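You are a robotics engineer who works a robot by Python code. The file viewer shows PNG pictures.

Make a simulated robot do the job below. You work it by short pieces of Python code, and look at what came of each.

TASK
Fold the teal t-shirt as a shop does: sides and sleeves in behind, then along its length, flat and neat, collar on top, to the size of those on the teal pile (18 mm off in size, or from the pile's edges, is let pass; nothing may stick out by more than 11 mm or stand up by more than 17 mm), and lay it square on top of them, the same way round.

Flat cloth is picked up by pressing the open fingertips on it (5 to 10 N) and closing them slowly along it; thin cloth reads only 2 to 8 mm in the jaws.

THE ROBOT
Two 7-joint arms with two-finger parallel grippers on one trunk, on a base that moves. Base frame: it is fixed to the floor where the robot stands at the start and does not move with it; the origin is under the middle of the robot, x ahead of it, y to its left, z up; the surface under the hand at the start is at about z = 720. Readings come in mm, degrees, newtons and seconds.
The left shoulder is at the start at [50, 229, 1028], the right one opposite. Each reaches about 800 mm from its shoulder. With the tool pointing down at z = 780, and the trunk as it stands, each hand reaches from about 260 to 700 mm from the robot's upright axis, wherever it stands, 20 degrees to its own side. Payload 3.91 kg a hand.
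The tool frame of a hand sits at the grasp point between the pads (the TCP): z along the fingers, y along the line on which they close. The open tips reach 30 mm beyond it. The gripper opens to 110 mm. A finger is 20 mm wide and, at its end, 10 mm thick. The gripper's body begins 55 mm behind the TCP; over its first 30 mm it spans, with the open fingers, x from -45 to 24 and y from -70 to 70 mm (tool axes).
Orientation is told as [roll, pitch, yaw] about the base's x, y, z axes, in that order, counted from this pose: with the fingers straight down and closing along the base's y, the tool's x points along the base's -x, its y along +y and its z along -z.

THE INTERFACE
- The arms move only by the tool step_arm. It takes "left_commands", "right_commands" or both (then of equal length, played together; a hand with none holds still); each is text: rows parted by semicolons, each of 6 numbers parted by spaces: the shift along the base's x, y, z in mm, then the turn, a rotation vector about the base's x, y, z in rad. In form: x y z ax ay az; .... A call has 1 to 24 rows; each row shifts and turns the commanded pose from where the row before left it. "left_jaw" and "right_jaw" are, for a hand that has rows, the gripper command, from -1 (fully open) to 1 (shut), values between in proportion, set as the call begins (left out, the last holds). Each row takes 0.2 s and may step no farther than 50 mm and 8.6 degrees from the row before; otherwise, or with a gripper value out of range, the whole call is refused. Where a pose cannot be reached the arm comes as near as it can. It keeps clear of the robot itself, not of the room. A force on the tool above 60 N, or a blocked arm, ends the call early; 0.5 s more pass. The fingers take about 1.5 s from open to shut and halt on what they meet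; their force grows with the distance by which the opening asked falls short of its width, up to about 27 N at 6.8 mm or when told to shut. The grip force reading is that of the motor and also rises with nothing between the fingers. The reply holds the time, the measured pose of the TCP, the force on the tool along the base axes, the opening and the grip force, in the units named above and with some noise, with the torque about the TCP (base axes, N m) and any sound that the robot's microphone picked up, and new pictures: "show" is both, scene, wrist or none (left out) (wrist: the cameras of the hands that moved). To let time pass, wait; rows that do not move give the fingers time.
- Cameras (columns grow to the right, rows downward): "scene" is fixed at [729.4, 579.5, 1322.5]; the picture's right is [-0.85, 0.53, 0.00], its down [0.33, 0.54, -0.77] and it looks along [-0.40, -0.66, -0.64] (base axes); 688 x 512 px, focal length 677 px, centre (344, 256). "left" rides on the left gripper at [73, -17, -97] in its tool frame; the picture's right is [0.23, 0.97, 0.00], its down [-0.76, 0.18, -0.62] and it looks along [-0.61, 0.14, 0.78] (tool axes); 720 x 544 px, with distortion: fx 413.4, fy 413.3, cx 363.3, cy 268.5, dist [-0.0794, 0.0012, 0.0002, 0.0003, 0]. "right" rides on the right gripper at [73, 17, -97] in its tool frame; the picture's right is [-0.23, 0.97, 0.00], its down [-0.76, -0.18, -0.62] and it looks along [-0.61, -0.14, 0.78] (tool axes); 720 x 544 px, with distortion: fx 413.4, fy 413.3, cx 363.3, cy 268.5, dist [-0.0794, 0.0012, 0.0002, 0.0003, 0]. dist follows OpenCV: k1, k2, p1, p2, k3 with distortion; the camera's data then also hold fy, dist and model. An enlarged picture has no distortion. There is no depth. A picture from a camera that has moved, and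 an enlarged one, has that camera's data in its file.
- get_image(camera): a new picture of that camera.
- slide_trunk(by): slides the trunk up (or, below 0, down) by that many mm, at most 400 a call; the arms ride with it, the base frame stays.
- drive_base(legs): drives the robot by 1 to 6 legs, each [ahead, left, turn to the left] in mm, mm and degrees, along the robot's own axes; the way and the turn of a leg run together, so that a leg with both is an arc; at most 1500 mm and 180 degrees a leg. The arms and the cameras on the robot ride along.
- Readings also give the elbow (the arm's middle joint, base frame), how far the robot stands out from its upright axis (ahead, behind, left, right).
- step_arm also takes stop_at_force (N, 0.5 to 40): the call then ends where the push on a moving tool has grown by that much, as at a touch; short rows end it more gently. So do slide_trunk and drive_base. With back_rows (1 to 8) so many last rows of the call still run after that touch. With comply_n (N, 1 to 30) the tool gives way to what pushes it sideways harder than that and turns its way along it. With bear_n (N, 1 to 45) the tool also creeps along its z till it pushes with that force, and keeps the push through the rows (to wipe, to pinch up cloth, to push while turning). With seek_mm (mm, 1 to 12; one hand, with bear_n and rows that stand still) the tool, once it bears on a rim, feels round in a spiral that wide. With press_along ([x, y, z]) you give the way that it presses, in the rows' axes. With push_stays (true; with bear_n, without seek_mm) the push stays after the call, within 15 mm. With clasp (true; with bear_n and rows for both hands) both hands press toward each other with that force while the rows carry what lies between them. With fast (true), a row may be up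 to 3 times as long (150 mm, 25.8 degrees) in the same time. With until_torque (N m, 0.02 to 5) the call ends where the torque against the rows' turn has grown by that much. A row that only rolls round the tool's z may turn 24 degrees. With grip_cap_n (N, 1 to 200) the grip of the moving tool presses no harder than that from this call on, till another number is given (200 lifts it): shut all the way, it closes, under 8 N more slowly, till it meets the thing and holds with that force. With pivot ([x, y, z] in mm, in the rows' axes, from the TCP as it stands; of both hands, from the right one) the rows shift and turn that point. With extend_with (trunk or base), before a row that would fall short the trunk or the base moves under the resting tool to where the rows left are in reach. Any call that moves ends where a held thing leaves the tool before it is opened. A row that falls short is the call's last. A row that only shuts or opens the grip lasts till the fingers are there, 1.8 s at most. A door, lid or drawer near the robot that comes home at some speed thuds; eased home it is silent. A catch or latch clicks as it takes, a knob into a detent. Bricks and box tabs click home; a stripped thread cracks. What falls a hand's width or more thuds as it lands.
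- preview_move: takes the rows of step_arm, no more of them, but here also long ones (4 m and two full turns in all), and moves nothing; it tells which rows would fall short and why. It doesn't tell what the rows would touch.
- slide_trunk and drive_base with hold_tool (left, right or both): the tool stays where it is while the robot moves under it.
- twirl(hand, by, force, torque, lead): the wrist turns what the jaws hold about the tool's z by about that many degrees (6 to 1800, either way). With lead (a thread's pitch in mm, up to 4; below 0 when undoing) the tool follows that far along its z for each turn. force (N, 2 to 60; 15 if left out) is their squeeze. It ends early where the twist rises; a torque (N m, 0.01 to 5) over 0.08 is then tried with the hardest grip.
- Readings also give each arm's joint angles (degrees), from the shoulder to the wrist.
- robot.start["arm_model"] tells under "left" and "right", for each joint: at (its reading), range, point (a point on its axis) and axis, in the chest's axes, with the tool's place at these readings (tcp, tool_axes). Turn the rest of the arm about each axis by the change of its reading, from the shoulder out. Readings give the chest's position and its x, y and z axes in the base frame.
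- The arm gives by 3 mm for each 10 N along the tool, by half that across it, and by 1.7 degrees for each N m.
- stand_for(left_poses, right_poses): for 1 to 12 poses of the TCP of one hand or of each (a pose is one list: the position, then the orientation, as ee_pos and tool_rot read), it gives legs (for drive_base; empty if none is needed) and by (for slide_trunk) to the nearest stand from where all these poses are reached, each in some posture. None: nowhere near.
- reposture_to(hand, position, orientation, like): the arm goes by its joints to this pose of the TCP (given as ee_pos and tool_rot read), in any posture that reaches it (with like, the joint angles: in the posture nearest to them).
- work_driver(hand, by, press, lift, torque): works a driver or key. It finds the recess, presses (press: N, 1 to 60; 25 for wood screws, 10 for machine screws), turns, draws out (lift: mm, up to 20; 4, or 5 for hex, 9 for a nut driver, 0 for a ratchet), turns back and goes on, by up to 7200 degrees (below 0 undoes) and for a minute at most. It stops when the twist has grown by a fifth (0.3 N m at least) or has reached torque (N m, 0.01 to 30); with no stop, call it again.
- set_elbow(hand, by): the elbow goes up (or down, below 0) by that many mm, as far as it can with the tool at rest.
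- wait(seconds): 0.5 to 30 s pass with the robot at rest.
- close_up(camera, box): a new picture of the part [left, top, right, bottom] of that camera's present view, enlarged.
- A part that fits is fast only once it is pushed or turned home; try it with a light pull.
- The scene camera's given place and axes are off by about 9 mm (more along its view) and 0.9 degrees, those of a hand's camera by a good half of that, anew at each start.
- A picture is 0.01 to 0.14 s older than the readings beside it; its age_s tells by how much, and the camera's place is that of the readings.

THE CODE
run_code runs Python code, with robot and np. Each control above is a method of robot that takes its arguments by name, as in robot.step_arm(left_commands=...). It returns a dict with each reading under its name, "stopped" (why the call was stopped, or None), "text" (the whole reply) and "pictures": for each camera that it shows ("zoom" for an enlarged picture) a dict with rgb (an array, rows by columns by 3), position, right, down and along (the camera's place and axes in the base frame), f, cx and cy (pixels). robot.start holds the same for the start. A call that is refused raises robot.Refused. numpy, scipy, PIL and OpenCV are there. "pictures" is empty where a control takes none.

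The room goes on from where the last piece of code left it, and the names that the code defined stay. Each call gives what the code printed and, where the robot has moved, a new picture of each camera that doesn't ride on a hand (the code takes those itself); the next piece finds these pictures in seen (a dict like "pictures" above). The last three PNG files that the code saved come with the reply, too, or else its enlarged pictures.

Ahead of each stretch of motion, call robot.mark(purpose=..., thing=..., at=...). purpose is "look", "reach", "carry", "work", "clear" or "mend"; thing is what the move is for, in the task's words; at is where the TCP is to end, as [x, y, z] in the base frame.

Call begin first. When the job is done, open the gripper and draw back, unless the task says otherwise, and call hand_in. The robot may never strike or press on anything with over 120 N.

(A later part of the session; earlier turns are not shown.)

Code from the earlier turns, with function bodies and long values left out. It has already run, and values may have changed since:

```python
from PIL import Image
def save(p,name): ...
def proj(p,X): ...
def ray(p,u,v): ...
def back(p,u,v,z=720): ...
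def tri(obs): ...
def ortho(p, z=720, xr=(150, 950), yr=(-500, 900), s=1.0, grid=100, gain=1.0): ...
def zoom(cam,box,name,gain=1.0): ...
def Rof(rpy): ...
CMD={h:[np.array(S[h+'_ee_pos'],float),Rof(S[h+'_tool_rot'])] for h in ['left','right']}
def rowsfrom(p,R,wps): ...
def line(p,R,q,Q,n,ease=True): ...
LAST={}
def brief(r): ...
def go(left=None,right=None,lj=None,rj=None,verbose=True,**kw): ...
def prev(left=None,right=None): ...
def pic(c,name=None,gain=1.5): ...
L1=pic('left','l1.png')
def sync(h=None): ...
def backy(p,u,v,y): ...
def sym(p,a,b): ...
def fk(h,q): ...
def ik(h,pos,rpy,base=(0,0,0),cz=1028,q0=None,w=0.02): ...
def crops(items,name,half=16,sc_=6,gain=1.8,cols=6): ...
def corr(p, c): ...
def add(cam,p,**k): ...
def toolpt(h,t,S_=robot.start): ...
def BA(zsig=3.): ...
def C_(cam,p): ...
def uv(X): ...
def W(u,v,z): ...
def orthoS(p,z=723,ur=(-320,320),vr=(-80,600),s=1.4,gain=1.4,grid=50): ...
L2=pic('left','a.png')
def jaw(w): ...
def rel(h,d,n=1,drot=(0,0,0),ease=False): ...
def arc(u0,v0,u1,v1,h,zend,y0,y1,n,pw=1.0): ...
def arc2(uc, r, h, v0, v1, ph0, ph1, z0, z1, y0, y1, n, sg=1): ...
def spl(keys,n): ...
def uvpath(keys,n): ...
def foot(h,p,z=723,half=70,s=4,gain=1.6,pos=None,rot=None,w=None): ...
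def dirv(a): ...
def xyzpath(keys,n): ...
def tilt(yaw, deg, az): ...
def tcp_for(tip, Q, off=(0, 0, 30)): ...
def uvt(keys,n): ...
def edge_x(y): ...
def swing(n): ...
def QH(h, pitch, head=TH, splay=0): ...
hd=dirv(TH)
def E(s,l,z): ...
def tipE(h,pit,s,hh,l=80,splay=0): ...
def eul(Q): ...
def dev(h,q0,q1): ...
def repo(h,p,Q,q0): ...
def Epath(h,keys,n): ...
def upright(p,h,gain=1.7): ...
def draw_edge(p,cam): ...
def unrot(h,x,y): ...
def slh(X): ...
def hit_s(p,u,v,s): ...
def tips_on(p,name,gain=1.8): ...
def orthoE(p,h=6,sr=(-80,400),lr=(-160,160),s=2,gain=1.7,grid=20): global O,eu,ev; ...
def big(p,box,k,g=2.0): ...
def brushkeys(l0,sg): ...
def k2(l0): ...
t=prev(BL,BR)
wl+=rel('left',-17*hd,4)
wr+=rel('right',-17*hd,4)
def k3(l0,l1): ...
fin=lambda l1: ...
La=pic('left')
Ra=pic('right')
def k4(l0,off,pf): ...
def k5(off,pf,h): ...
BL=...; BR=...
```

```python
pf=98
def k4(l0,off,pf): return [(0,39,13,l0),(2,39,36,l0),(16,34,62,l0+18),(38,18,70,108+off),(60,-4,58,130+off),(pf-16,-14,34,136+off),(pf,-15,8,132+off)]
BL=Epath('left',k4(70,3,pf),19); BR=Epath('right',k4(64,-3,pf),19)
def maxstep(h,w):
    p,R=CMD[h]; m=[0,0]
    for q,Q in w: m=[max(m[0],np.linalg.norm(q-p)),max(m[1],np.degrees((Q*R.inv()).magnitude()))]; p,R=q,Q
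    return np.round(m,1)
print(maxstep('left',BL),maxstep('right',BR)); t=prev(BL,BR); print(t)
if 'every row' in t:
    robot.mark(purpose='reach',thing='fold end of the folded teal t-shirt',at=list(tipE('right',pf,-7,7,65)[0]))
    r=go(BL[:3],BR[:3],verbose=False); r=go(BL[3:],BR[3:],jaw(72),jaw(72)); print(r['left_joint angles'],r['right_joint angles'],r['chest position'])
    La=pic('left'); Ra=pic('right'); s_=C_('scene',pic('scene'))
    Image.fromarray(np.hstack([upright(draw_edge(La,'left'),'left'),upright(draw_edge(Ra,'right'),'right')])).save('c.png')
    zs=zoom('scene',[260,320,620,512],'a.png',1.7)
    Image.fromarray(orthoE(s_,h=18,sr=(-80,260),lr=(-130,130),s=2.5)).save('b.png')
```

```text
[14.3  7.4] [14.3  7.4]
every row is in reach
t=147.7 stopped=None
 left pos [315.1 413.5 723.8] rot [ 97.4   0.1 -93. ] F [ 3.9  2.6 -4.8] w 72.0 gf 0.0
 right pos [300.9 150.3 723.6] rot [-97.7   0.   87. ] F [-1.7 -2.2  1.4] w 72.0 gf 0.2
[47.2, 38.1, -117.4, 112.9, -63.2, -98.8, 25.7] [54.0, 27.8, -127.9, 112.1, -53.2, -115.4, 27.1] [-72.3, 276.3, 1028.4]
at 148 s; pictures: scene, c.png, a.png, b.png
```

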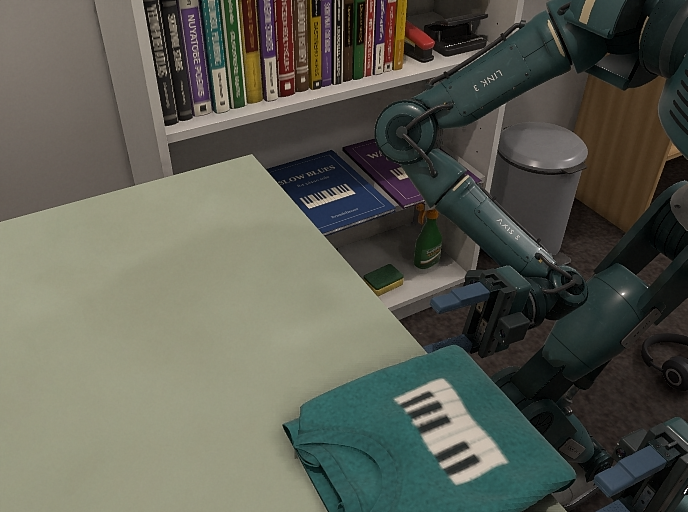

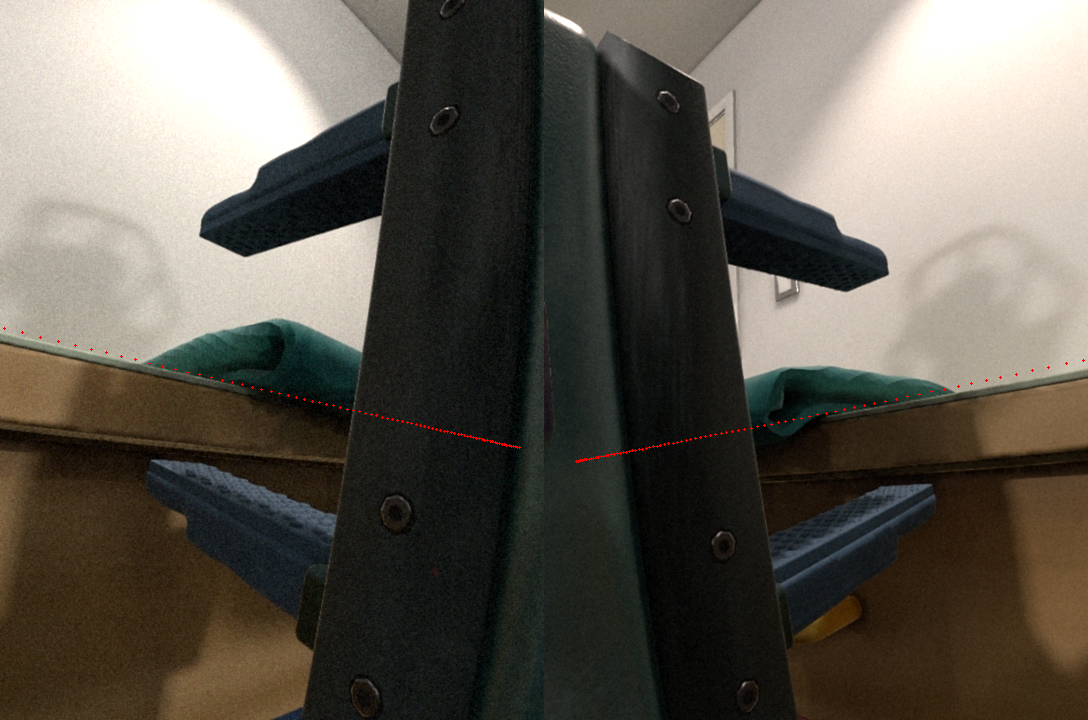

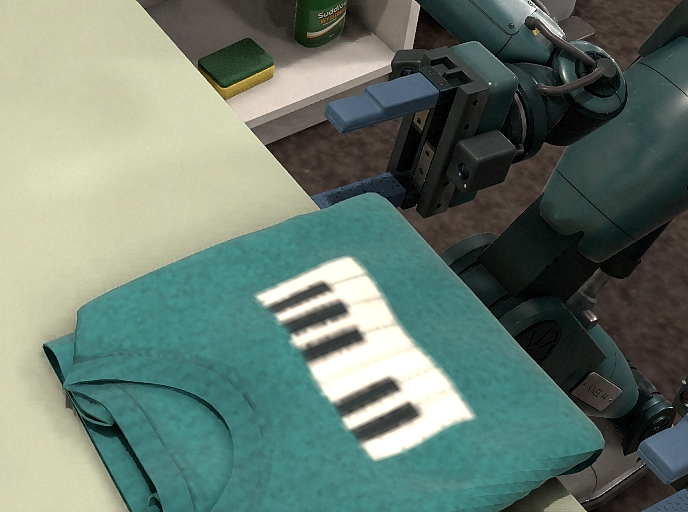

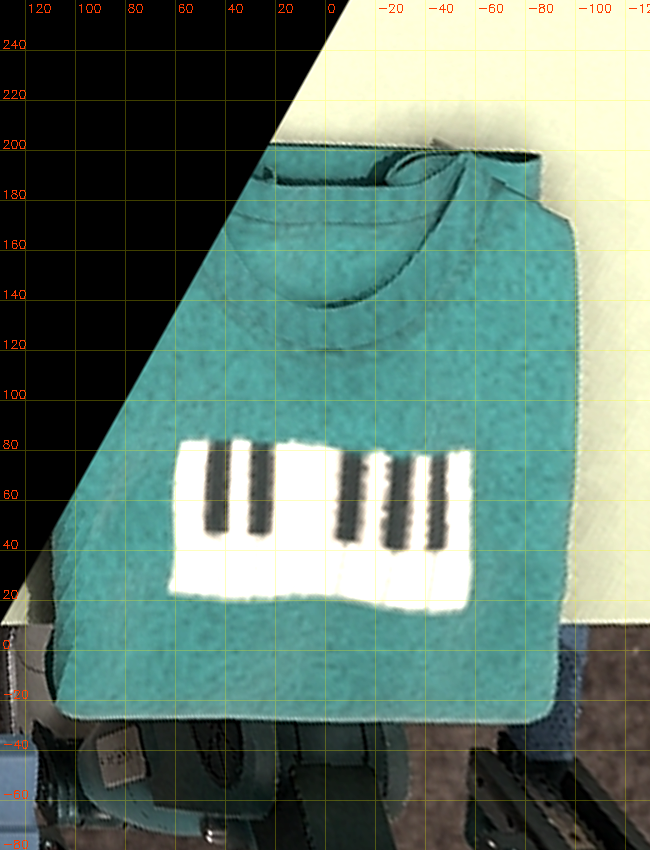

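```python
BL=Epath('left',[(pf,-15,8,135),(pf,-11,5,105),(pf,-7,3,76)],5); BR=Epath('right',[(pf,-15,8,129),(pf,-11,6,95),(pf,-7,4,60)],5)
t=prev(BL,BR); print(t)
if 'every row' in t:
    r=go(BL,BR)
    La=pic('left'); Ra=pic('right')
    Image.fromarray(np.hstack([upright(draw_edge(La,'left'),'left'),upright(draw_edge(Ra,'right'),'right')])).save('a.png')
    dF=[np.linalg.norm(np.array(r[h+'_contact_force'])-f0) for h,f0 in [('left',[3.9,2.6,-4.8]),('right',[-1.7,-2.2,1.4])]]; print(dF)
    if max(dF)<2:
        robot.mark(purpose='work',thing='grip the fold end of the folded teal t-shirt',at=list(CMD['right'][0]))
        r=go([tuple(CMD['left'])]*7,[tuple(CMD['right'])]*7,1,1)
        La=pic('left'); Ra=pic('right'); s_=C_('scene',pic('scene'))
        Image.fromarray(np.hstack([upright(La,'left'),upright(Ra,'right')])).save('c.png')
        Image.fromarray(orthoE(s_,h=12,sr=(-80,260),lr=(-130,130),s=2.5)).save('b.png')
```

```text
every row is in reach
t=149.2 stopped=None
 left pos [320.4 353.9 718.7] rot [ 97.5   0.1 -93. ] F [ 3.7  2.8 -4.8] w 72.0 gf 0.0
 right pos [312.7 218.  719.5] rot [-97.6   0.   86.9] F [-1.4 -2.1  1.5] w 72.0 gf 0.0
[np.float64(0.2828427124746186), np.float64(0.3316624790355401)]
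t=151.5 stopped=None
 left pos [319.7 353.8 720.4] rot [ 97.8   0.  -92.7] F [ 3.9  2.8 -1.2] w 7.2 gf 27.0
 right pos [312.7 218.1 720.9] rot [-97.9  -0.1  86.9] F [-2.  -2.2  4.6] w 7.9 gf 27.1
at 152 s; pictures: scene, a.png, c.png, b.png
```

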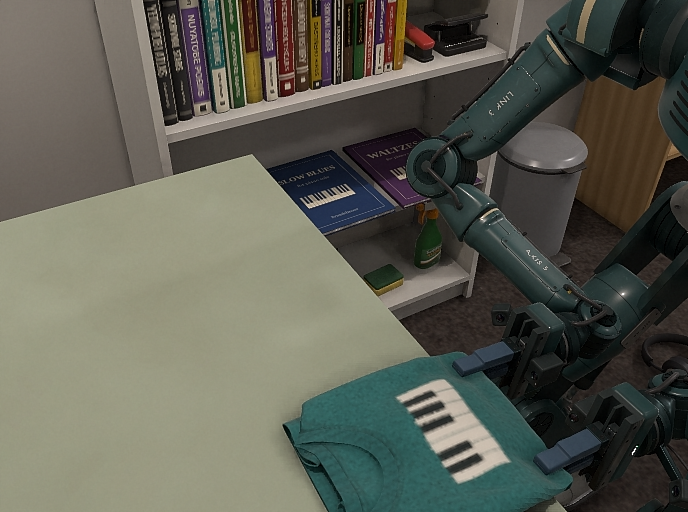

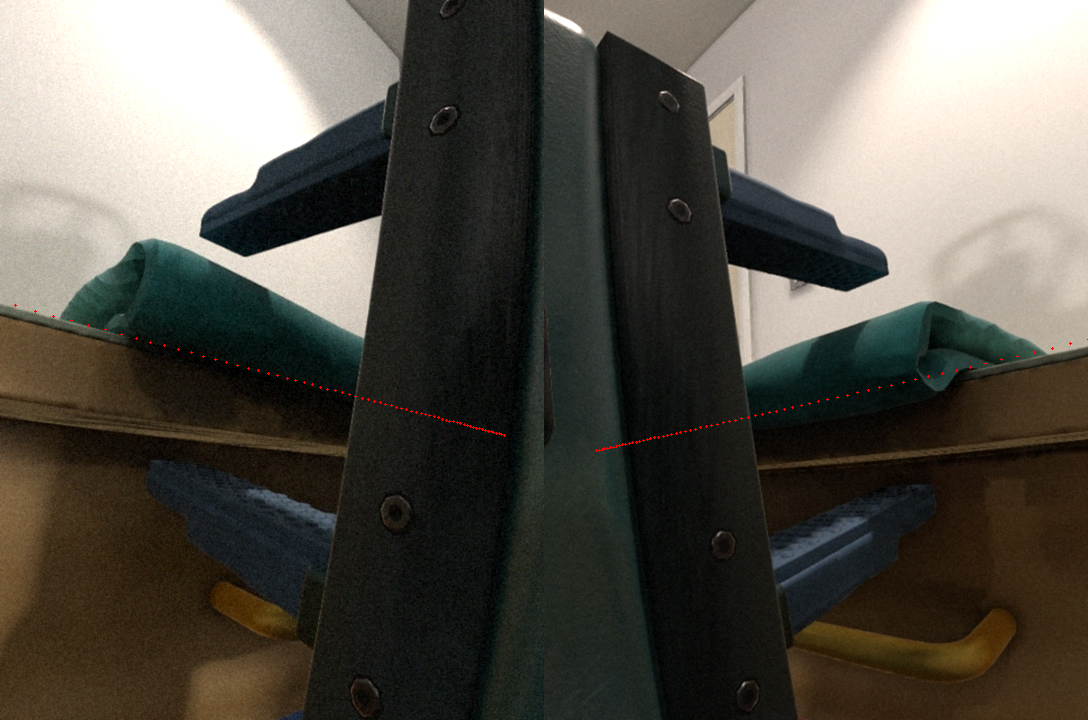

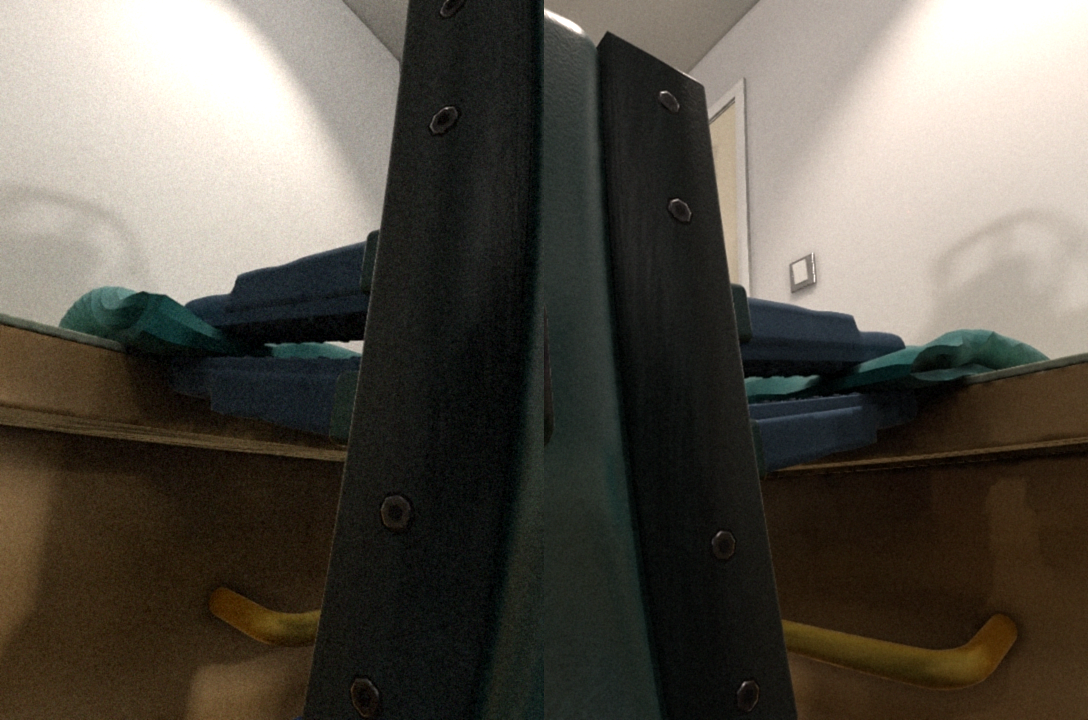

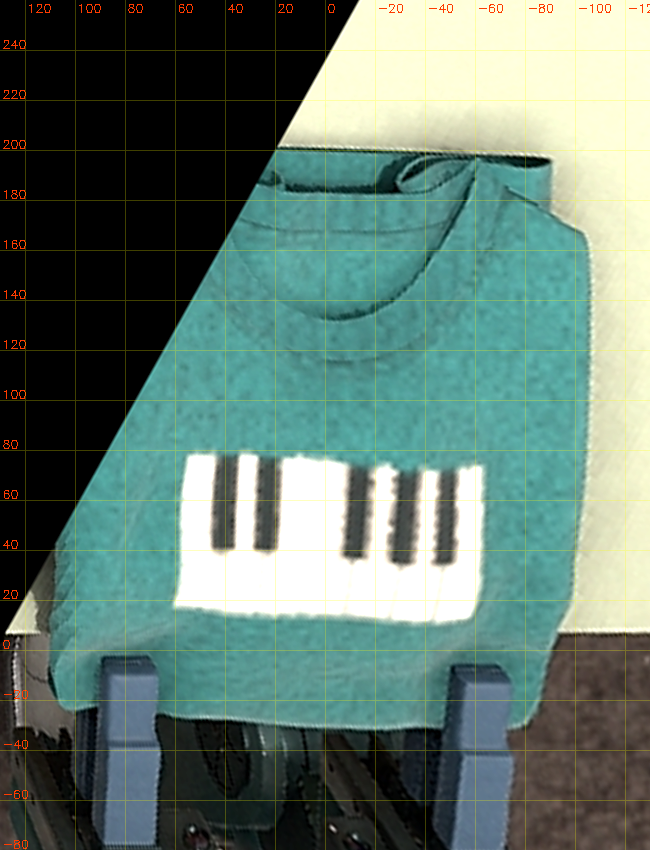

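```python
a=C_('left',L1); b=C_('left',L2)
for nm,o in [('stool foot',[(a,448,106),(b,386,38)]),('step corner',[(a,468,160),(b,385,75)]),('other leg',[(a,688,280),(b,665,242)])]:
    X,e=tri(o); print(nm,np.round(X),e)
def k6(l,h0): return [(98,-7,h0+1,l),(88,-2,35,l),(72,18,85,l),(56,50,140,l),(42,88,195,l),(32,120,240,l),(27,135,278,l)]
BL=Epath('left',k6(76,4),18); BR=Epath('right',k6(60,5),18)
print(maxstep('left',BL),prev(BL,BR))
```

```text
stool foot [550. 914. -16.] [array([ 0.8, -0.8]), array([-0.8,  0.9])]
step corner [563. 906. 323.] [array([ 0.3, -0.3]), array([-0.4,  0.4])]
other leg [ 537. 2038.   14.] [array([ 1. , -0.4]), array([-1. ,  0.5])]
[25.4  5.6] every row is in reach
at 152 s; pictures: scene
```

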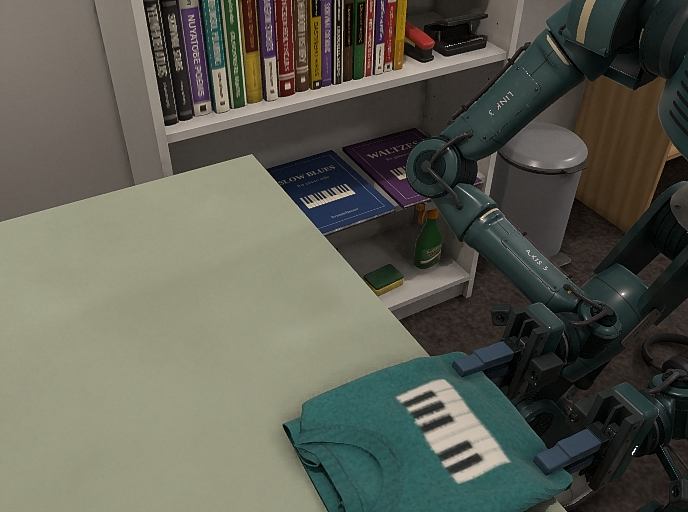

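```python
robot.mark(purpose='carry',thing='folded teal t-shirt',at=list(BR[-1][0]))
r=go(BL,BR,1,1); print(r['left_joint angles'],r['right_joint angles'],r['chest position'])
La=pic('left'); Ra=pic('right')
Image.fromarray(np.hstack([upright(La,'left'),upright(Ra,'right')])).save('c.png')
zs=zoom('scene',[250,150,620,512],'a.png',1.8)
```

```text
t=156.1 stopped=None
 left pos [ 477.8  345.8 1024.1] rot [ 26.7   0.  -93. ] F [ 0.9 -0.5 -1.6] w 6.8 gf 27.1
 right pos [ 470.6  210.  1024.2] rot [-26.3   0.   87. ] F [ 0.1  0.  -0.1] w 7.6 gf 26.0
[94.1, 19.6, -65.3, 86.3, 67.8, -103.1, -33.3] [88.4, 15.0, -56.7, 86.8, 58.8, -112.1, -29.7] [-72.3, 276.3, 1030.7]
at 157 s; pictures: scene, c.png, a.png
```

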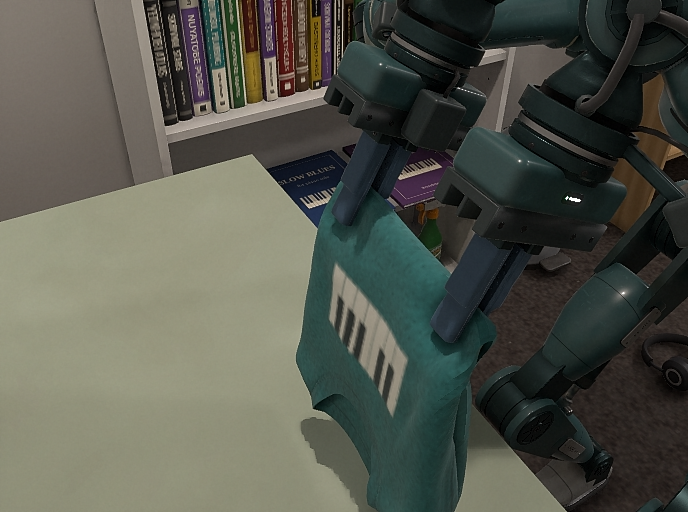

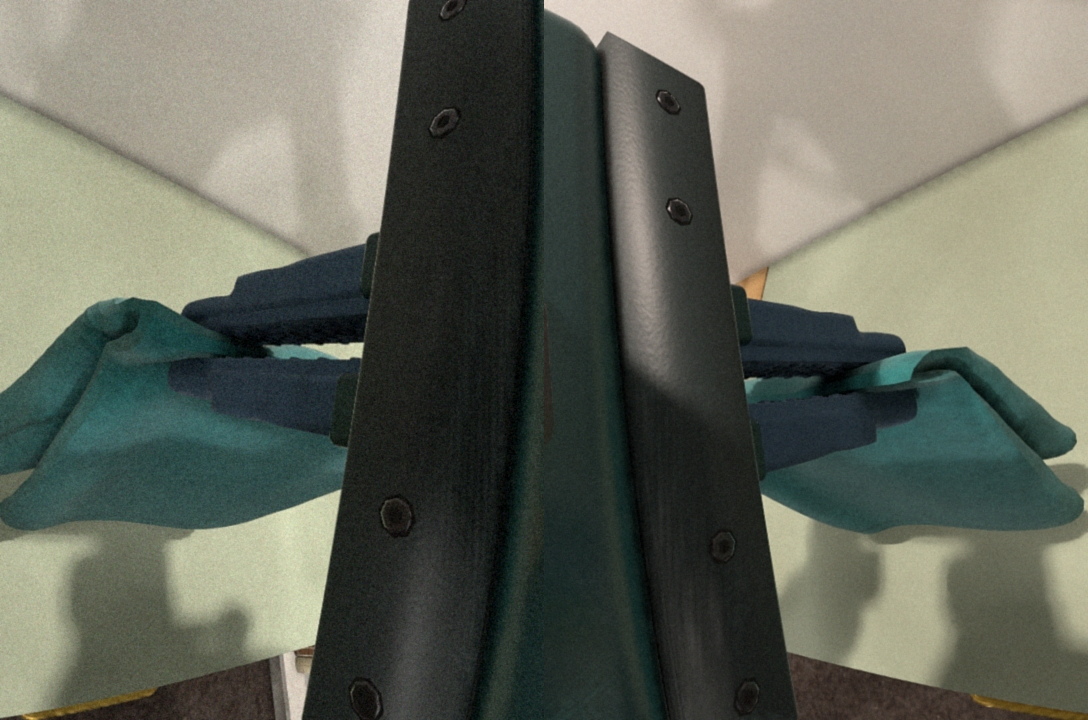

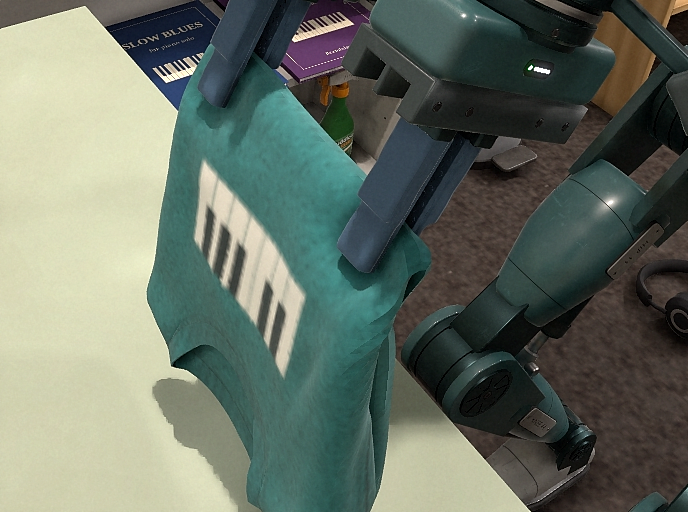

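```python
zl=zoom('left',[0,0,720,300],'b.png',1.8)
robot.mark(purpose='carry',thing='folded teal t-shirt',at=[640,722,1024])
r=robot.drive_base(legs=[[170,512,0]]); LAST.update(r); sync(); brief(r); print(r['robot x, y, heading'],r['chest position'])
r=robot.wait(seconds=0.6); LAST.update(r); sync()
La=pic('left'); Ra=pic('right'); L7,R7=La,Ra
Image.fromarray(np.hstack([upright(La,'left'),upright(Ra,'right')])).save('c.png')
Image.fromarray(np.hstack([ortho(C_(c,p),z=758,xr=(480,900),yr=(640,960),s=2,grid=20,gain=1.8) for c,p in [('left',La),('right',Ra)]])).save('a.png')
```

```text
t=162.0 stopped=None
 left pos [ 648.6  863.  1024.3] rot [ 26.7   0.1 -93. ] F [ 0.7 -0.4 -1.5] w 6.8 gf 26.8
 right pos [ 641.   727.4 1024.2] rot [-26.3   0.   87. ] F [-0.1  0.  -0.5] w 7.6 gf 27.0
[98.9, 794.3, 0.2] [98.1, 793.6, 1030.7]
at 163 s; pictures: scene, b.png, c.png, a.png
```

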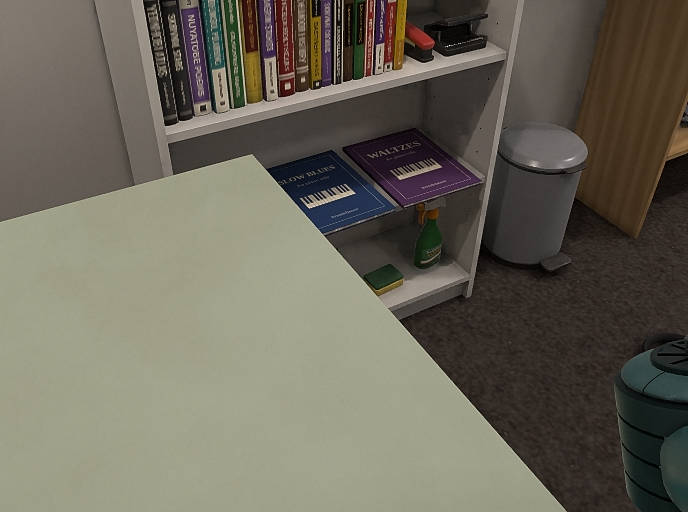

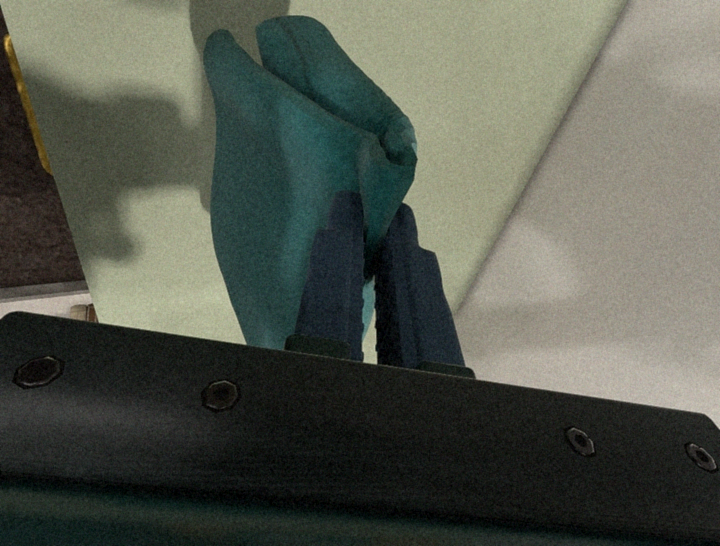

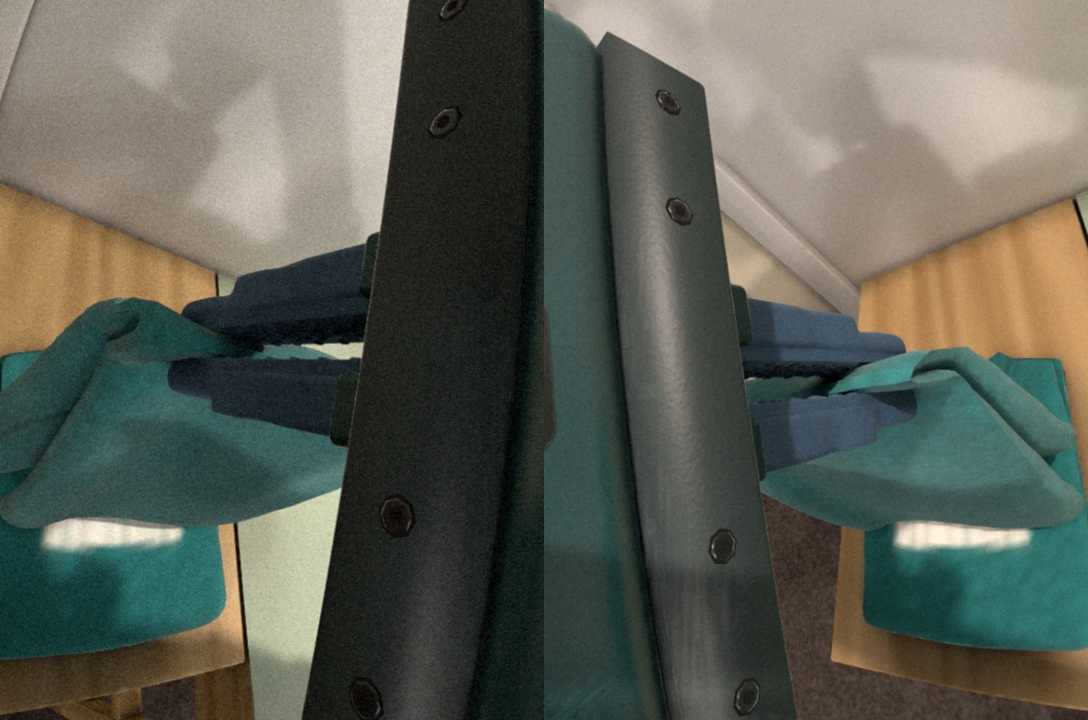

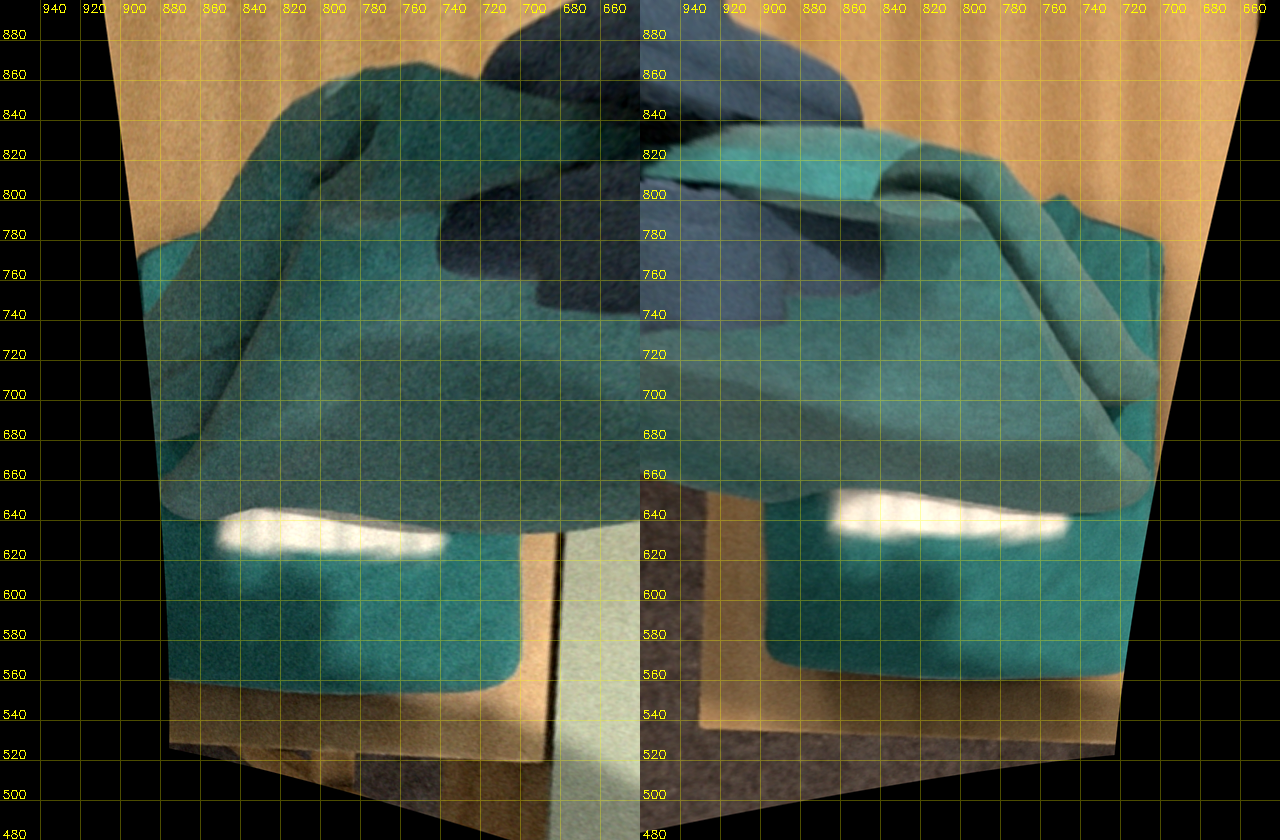

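```python
ZP_=759.
def tipP(h,pit,x,y,hh,head=0.8,half=68.2):
    Q=QH(h,pit,head=head); c=np.array([x,y,ZP_+hh])+dirv(head+90)*(half if h=='left' else -half)
    return tcp_for(c,Q),Q
def Ppath(h,keys,n): return [tipP(h,*k) for k in spl(keys,n)]
tl=toolpt('left',(0,0,30),LAST); tr=toolpt('right',(0,0,30),LAST); print(tl,tr,np.linalg.norm(tl-tr)/2)
c=(tl+tr)/2
keys=[(26.5,c[0],c[1],c[2]-ZP_,-3.1,68),(32,735,798,236,-1,68),(38,800,800,222,0.8,68)]
BL=Ppath('left',keys,10); BR=Ppath('right',keys,10)
k2_=[(38,800,800,222),(40,765,799,165),(46,705,797,105),(53,645,794,52),(58,591,792,13)]
t=prev(BL+Ppath('left',k2_,12),BR+Ppath('right',k2_,12)); print(t)
if 'every row' in t:
    robot.mark(purpose='carry',thing='folded teal t-shirt',at=list(tipP('right',58,591,792,13)[0]))
    r=go(BL,BR,1,1); print(r['left_joint angles'],r['right_joint angles'],r['chest position'])
    La=pic('left'); Ra=pic('right')
    Image.fromarray(np.hstack([upright(La,'left'),upright(Ra,'right')])).save('c.png')
    Image.fromarray(np.hstack([ortho(C_(c,p),z=758,xr=(560,980),yr=(640,960),s=2,grid=20,gain=1.8) for c,p in [('left',La),('right',Ra)]])).save('a.png')
```

```text
[662.06109668 862.59453382 997.49885835] [654.27146267 726.8574678  997.30544805] 67.98026716678709
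every row is in reach
t=165.8 stopped=None
 left pos [ 780.   867.7 1004.1] rot [ 37.8   0.2 -89.1] F [ 1.4 -0.6 -2. ] w 6.8 gf 26.7
 right pos [ 782.1  732.  1004.9] rot [-38.   -0.3  90.8] F [-0.1 -0.1  0.1] w 7.6 gf 26.6
[94.2, 10.0, -70.1, 57.6, 54.9, -83.1, -45.5] [92.9, 8.2, -66.8, 56.1, 52.6, -83.1, -47.6] [98.4, 794.1, 1027.0]
at 166 s; pictures: scene, c.png, a.png
```

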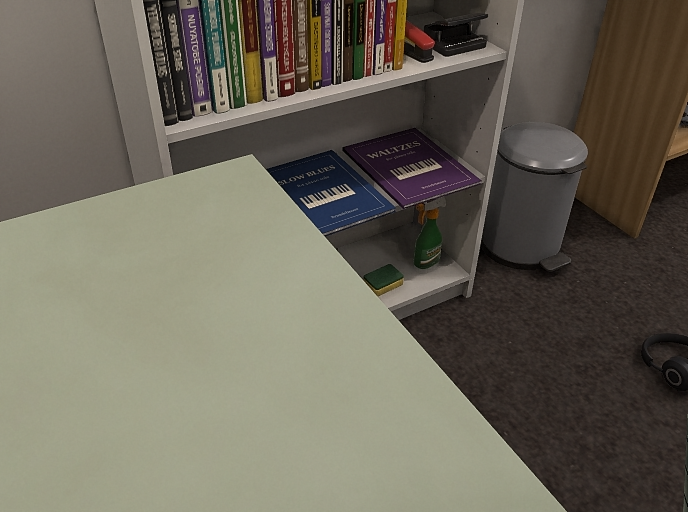

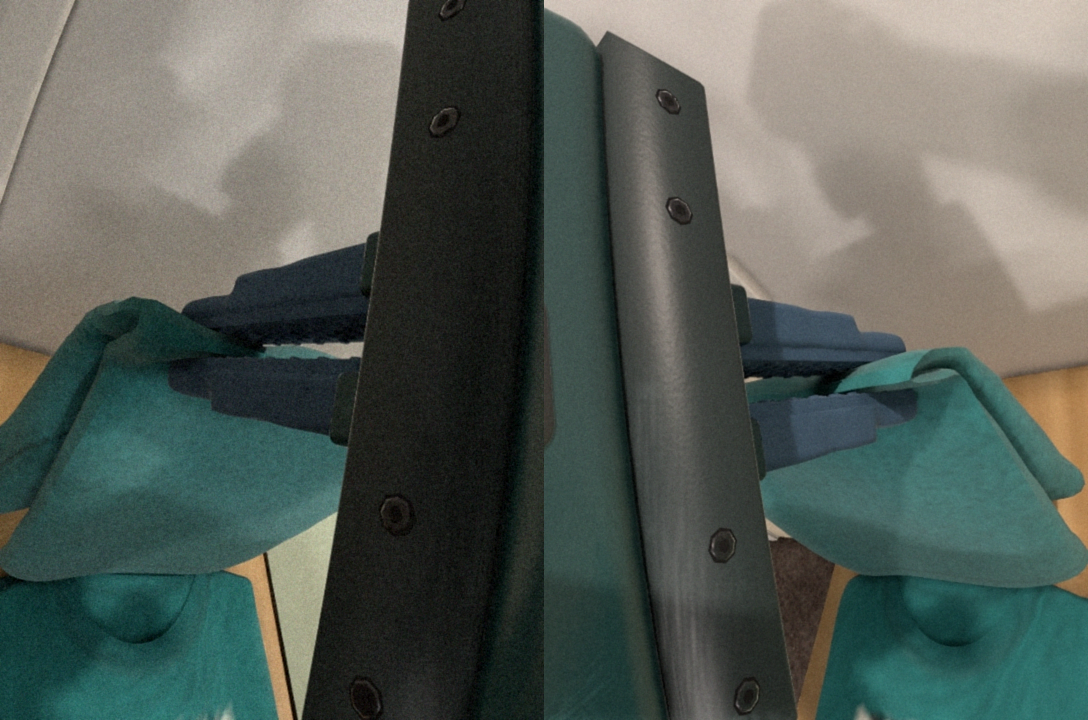

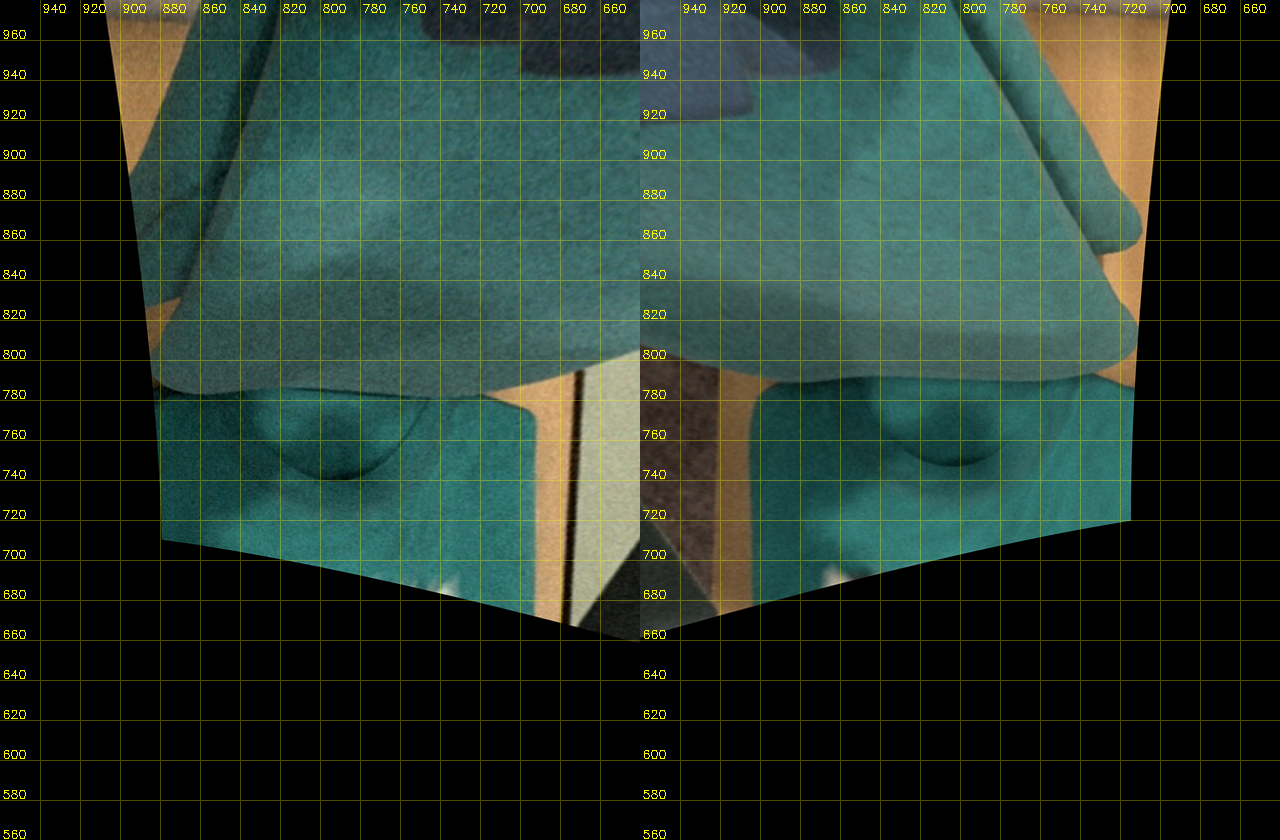

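```python
keys=[(38,800,800,222),(39,810,800,200),(40,777,799.5,168),(43,724,798.5,128),(48,672,797,88)]
BL=Ppath('left',keys,12); BR=Ppath('right',keys,12)
t=prev(BL,BR); print(t)
if 'every row' in t:
    r=go(BL,BR,1,1); print(r['left_joint angles'],r['right_joint angles'],r['chest position'])
    La=pic('left'); Ra=pic('right')
    Image.fromarray(np.hstack([upright(La,'left'),upright(Ra,'right')])).save('c.png')
    Image.fromarray(np.hstack([ortho(C_(c,p),z=760,xr=(560,900),yr=(640,960),s=2,grid=20,gain=1.8) for c,p in [('left',La),('right',Ra)]])).save('a.png')
```

```text
every row is in reach
t=170.1 stopped=None
 left pos [647.6 865.5 866.9] rot [ 47.9  -0.2 -89.4] F [ 2.1 -0.1 -2.5] w 6.8 gf 27.0
 right pos [649.3 728.9 866.8] rot [-48.1   0.1  90.8] F [ 0.2 -0.7  0.2] w 7.6 gf 27.0
[75.9, 28.1, -80.0, 107.4, 32.3, -85.8, -12.8] [72.1, 26.7, -75.6, 106.8, 29.9, -86.8, -16.9] [98.5, 793.8, 1028.1]
at 170 s; pictures: scene, c.png, a.png
```

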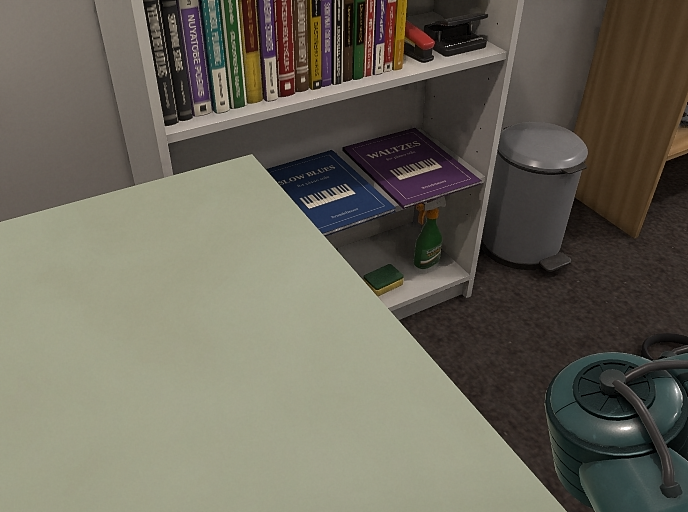

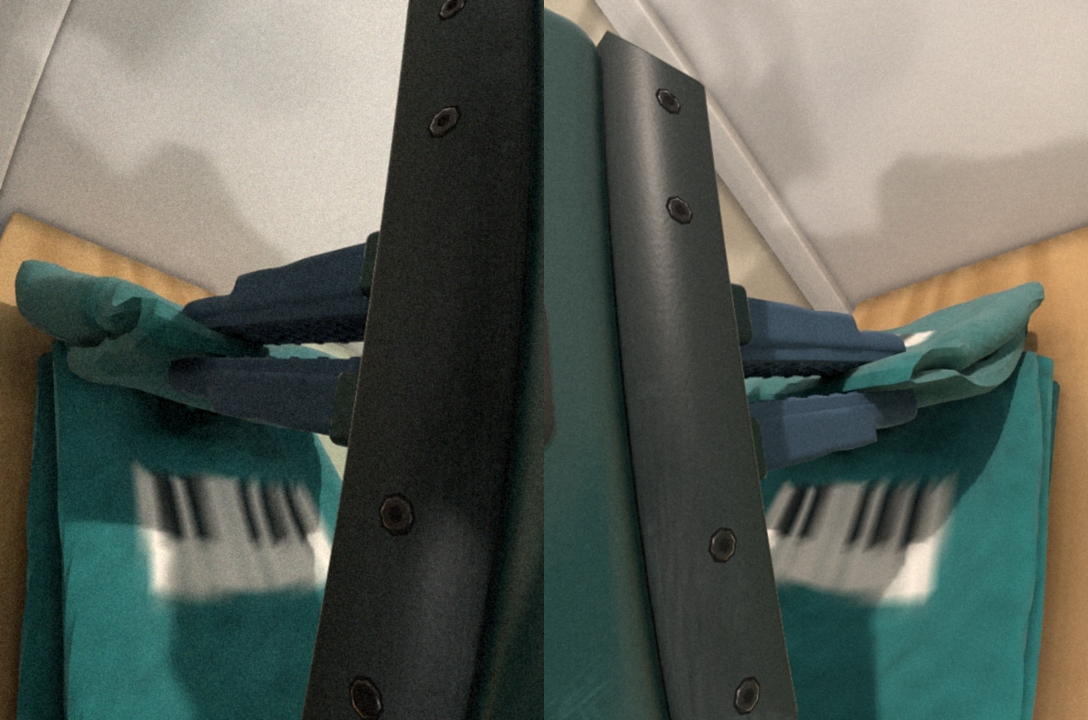

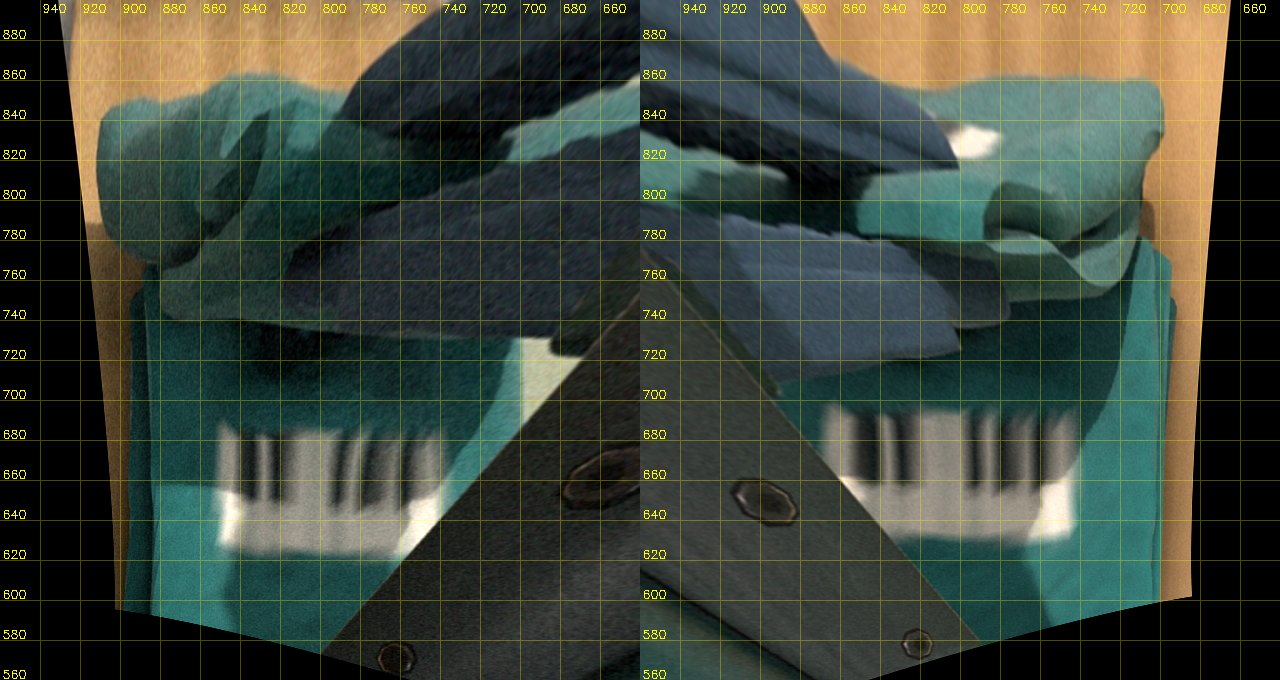

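```python
zl=zoom('left',[290,0,490,200],'a.png',2.2); zr=zoom('right',[240,310,440,544],'b.png',2.2)
zr=zoom('right',[250,0,450,220],'b.png',2.2)
Image.fromarray(np.hstack([upright(zl,'left',2.3),upright(zr,'right',2.3)])).save('c.png'); print(La['position'],Ra['position'])
```

```text
[563.3 938.3 918.3] [567.7 653.9 918.9]
at 174 s; pictures: a.png, b.png, c.png
```

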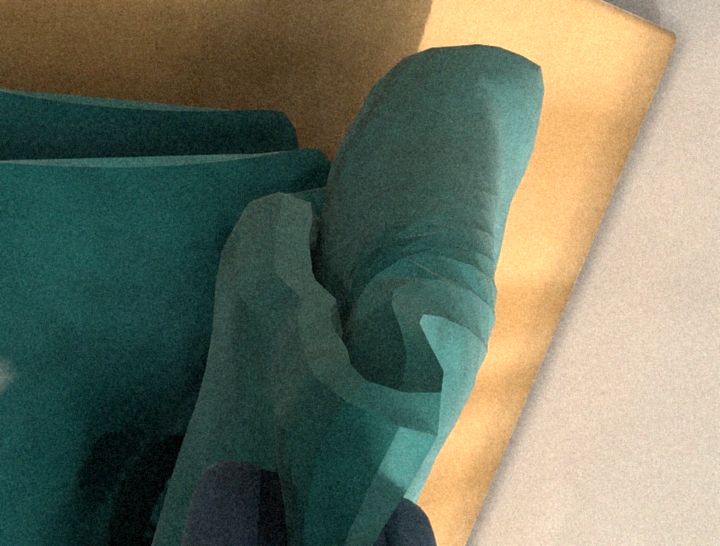

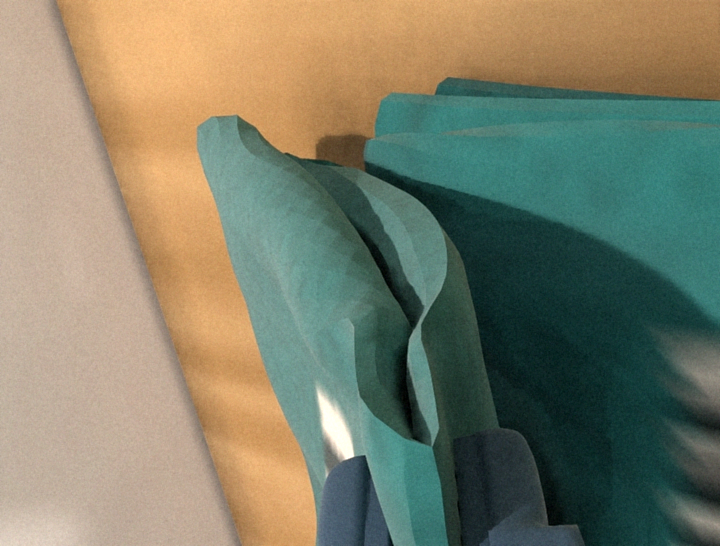

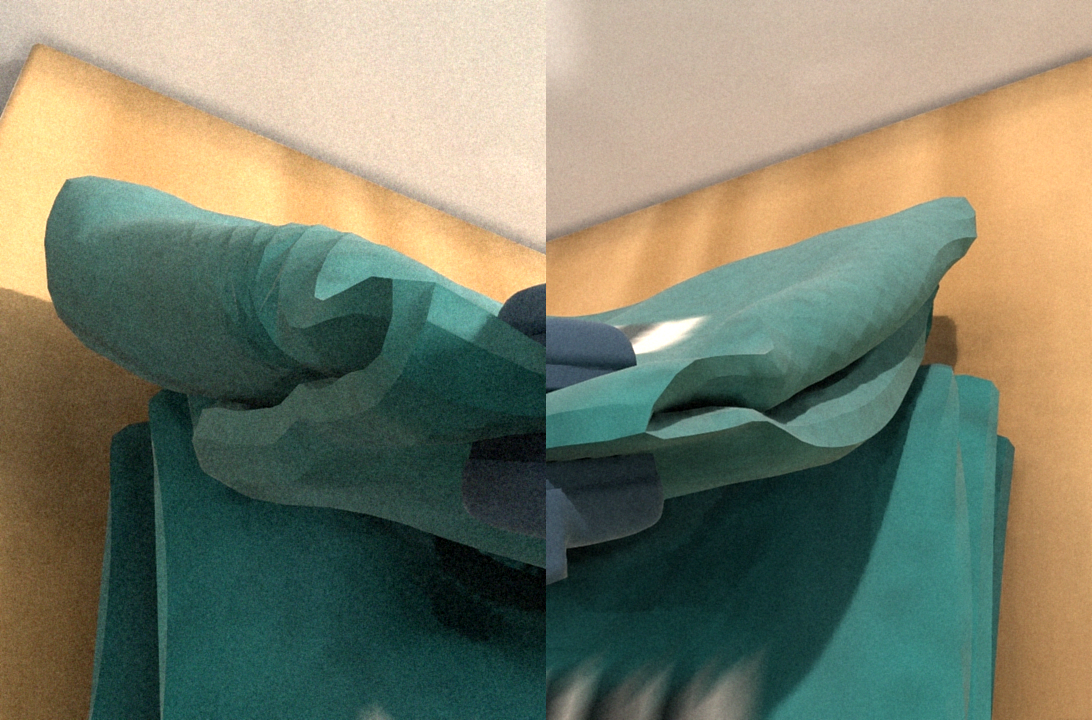

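```python
keys=[(48,672,797,88),(53,626,795,50),(57,593,793,19)]
BL=Ppath('left',keys,7); BR=Ppath('right',keys,7)
t=prev(BL,BR); print(t)
if 'every row' in t:
    r=go(BL,BR,1,1); print(r['left_joint angles'],r['right_joint angles'],r['chest position'])
    La=pic('left'); Ra=pic('right')
    Image.fromarray(np.hstack([upright(La,'left'),upright(Ra,'right')])).save('c.png')
    Image.fromarray(np.hstack([ortho(C_(c,p),z=768,xr=(520,900),yr=(640,960),s=2,grid=20,gain=1.8) for c,p in [('left',La),('right',Ra)]])).save('a.png')
    zl=zoom('left',[270,0,550,220],'z.png'); zr=zoom('right',[180,0,460,220],'z.png')
    Image.fromarray(np.hstack([upright(zl,'left',2.3),upright(zr,'right',2.3)])).save('b.png'); print(La['position'],Ra['position'])
    Image.open('c.png').save('c.png');Image.open('a.png').save('a.png')
```

```text
every row is in reach
t=178.1 stopped=None
 left pos [565.4 860.5 793.9] rot [ 56.9   0.2 -89.1] F [ 2.8  0.6 -2.2] w 6.8 gf 27.0
 right pos [567.2 724.2 794.3] rot [-57.2  -0.2  90.7] F [ 0.2 -0.7  1.1] w 7.6 gf 27.0
[65.2, 29.4, -92.6, 121.2, 7.1, -92.4, 2.8] [60.4, 31.1, -87.7, 121.9, 4.4, -90.2, -2.1] [98.4, 793.8, 1031.6]
[473.6 932.6 832.5] [478.3 649.6 832.2]
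at 178 s; pictures: scene, b.png, c.png, a.png
```

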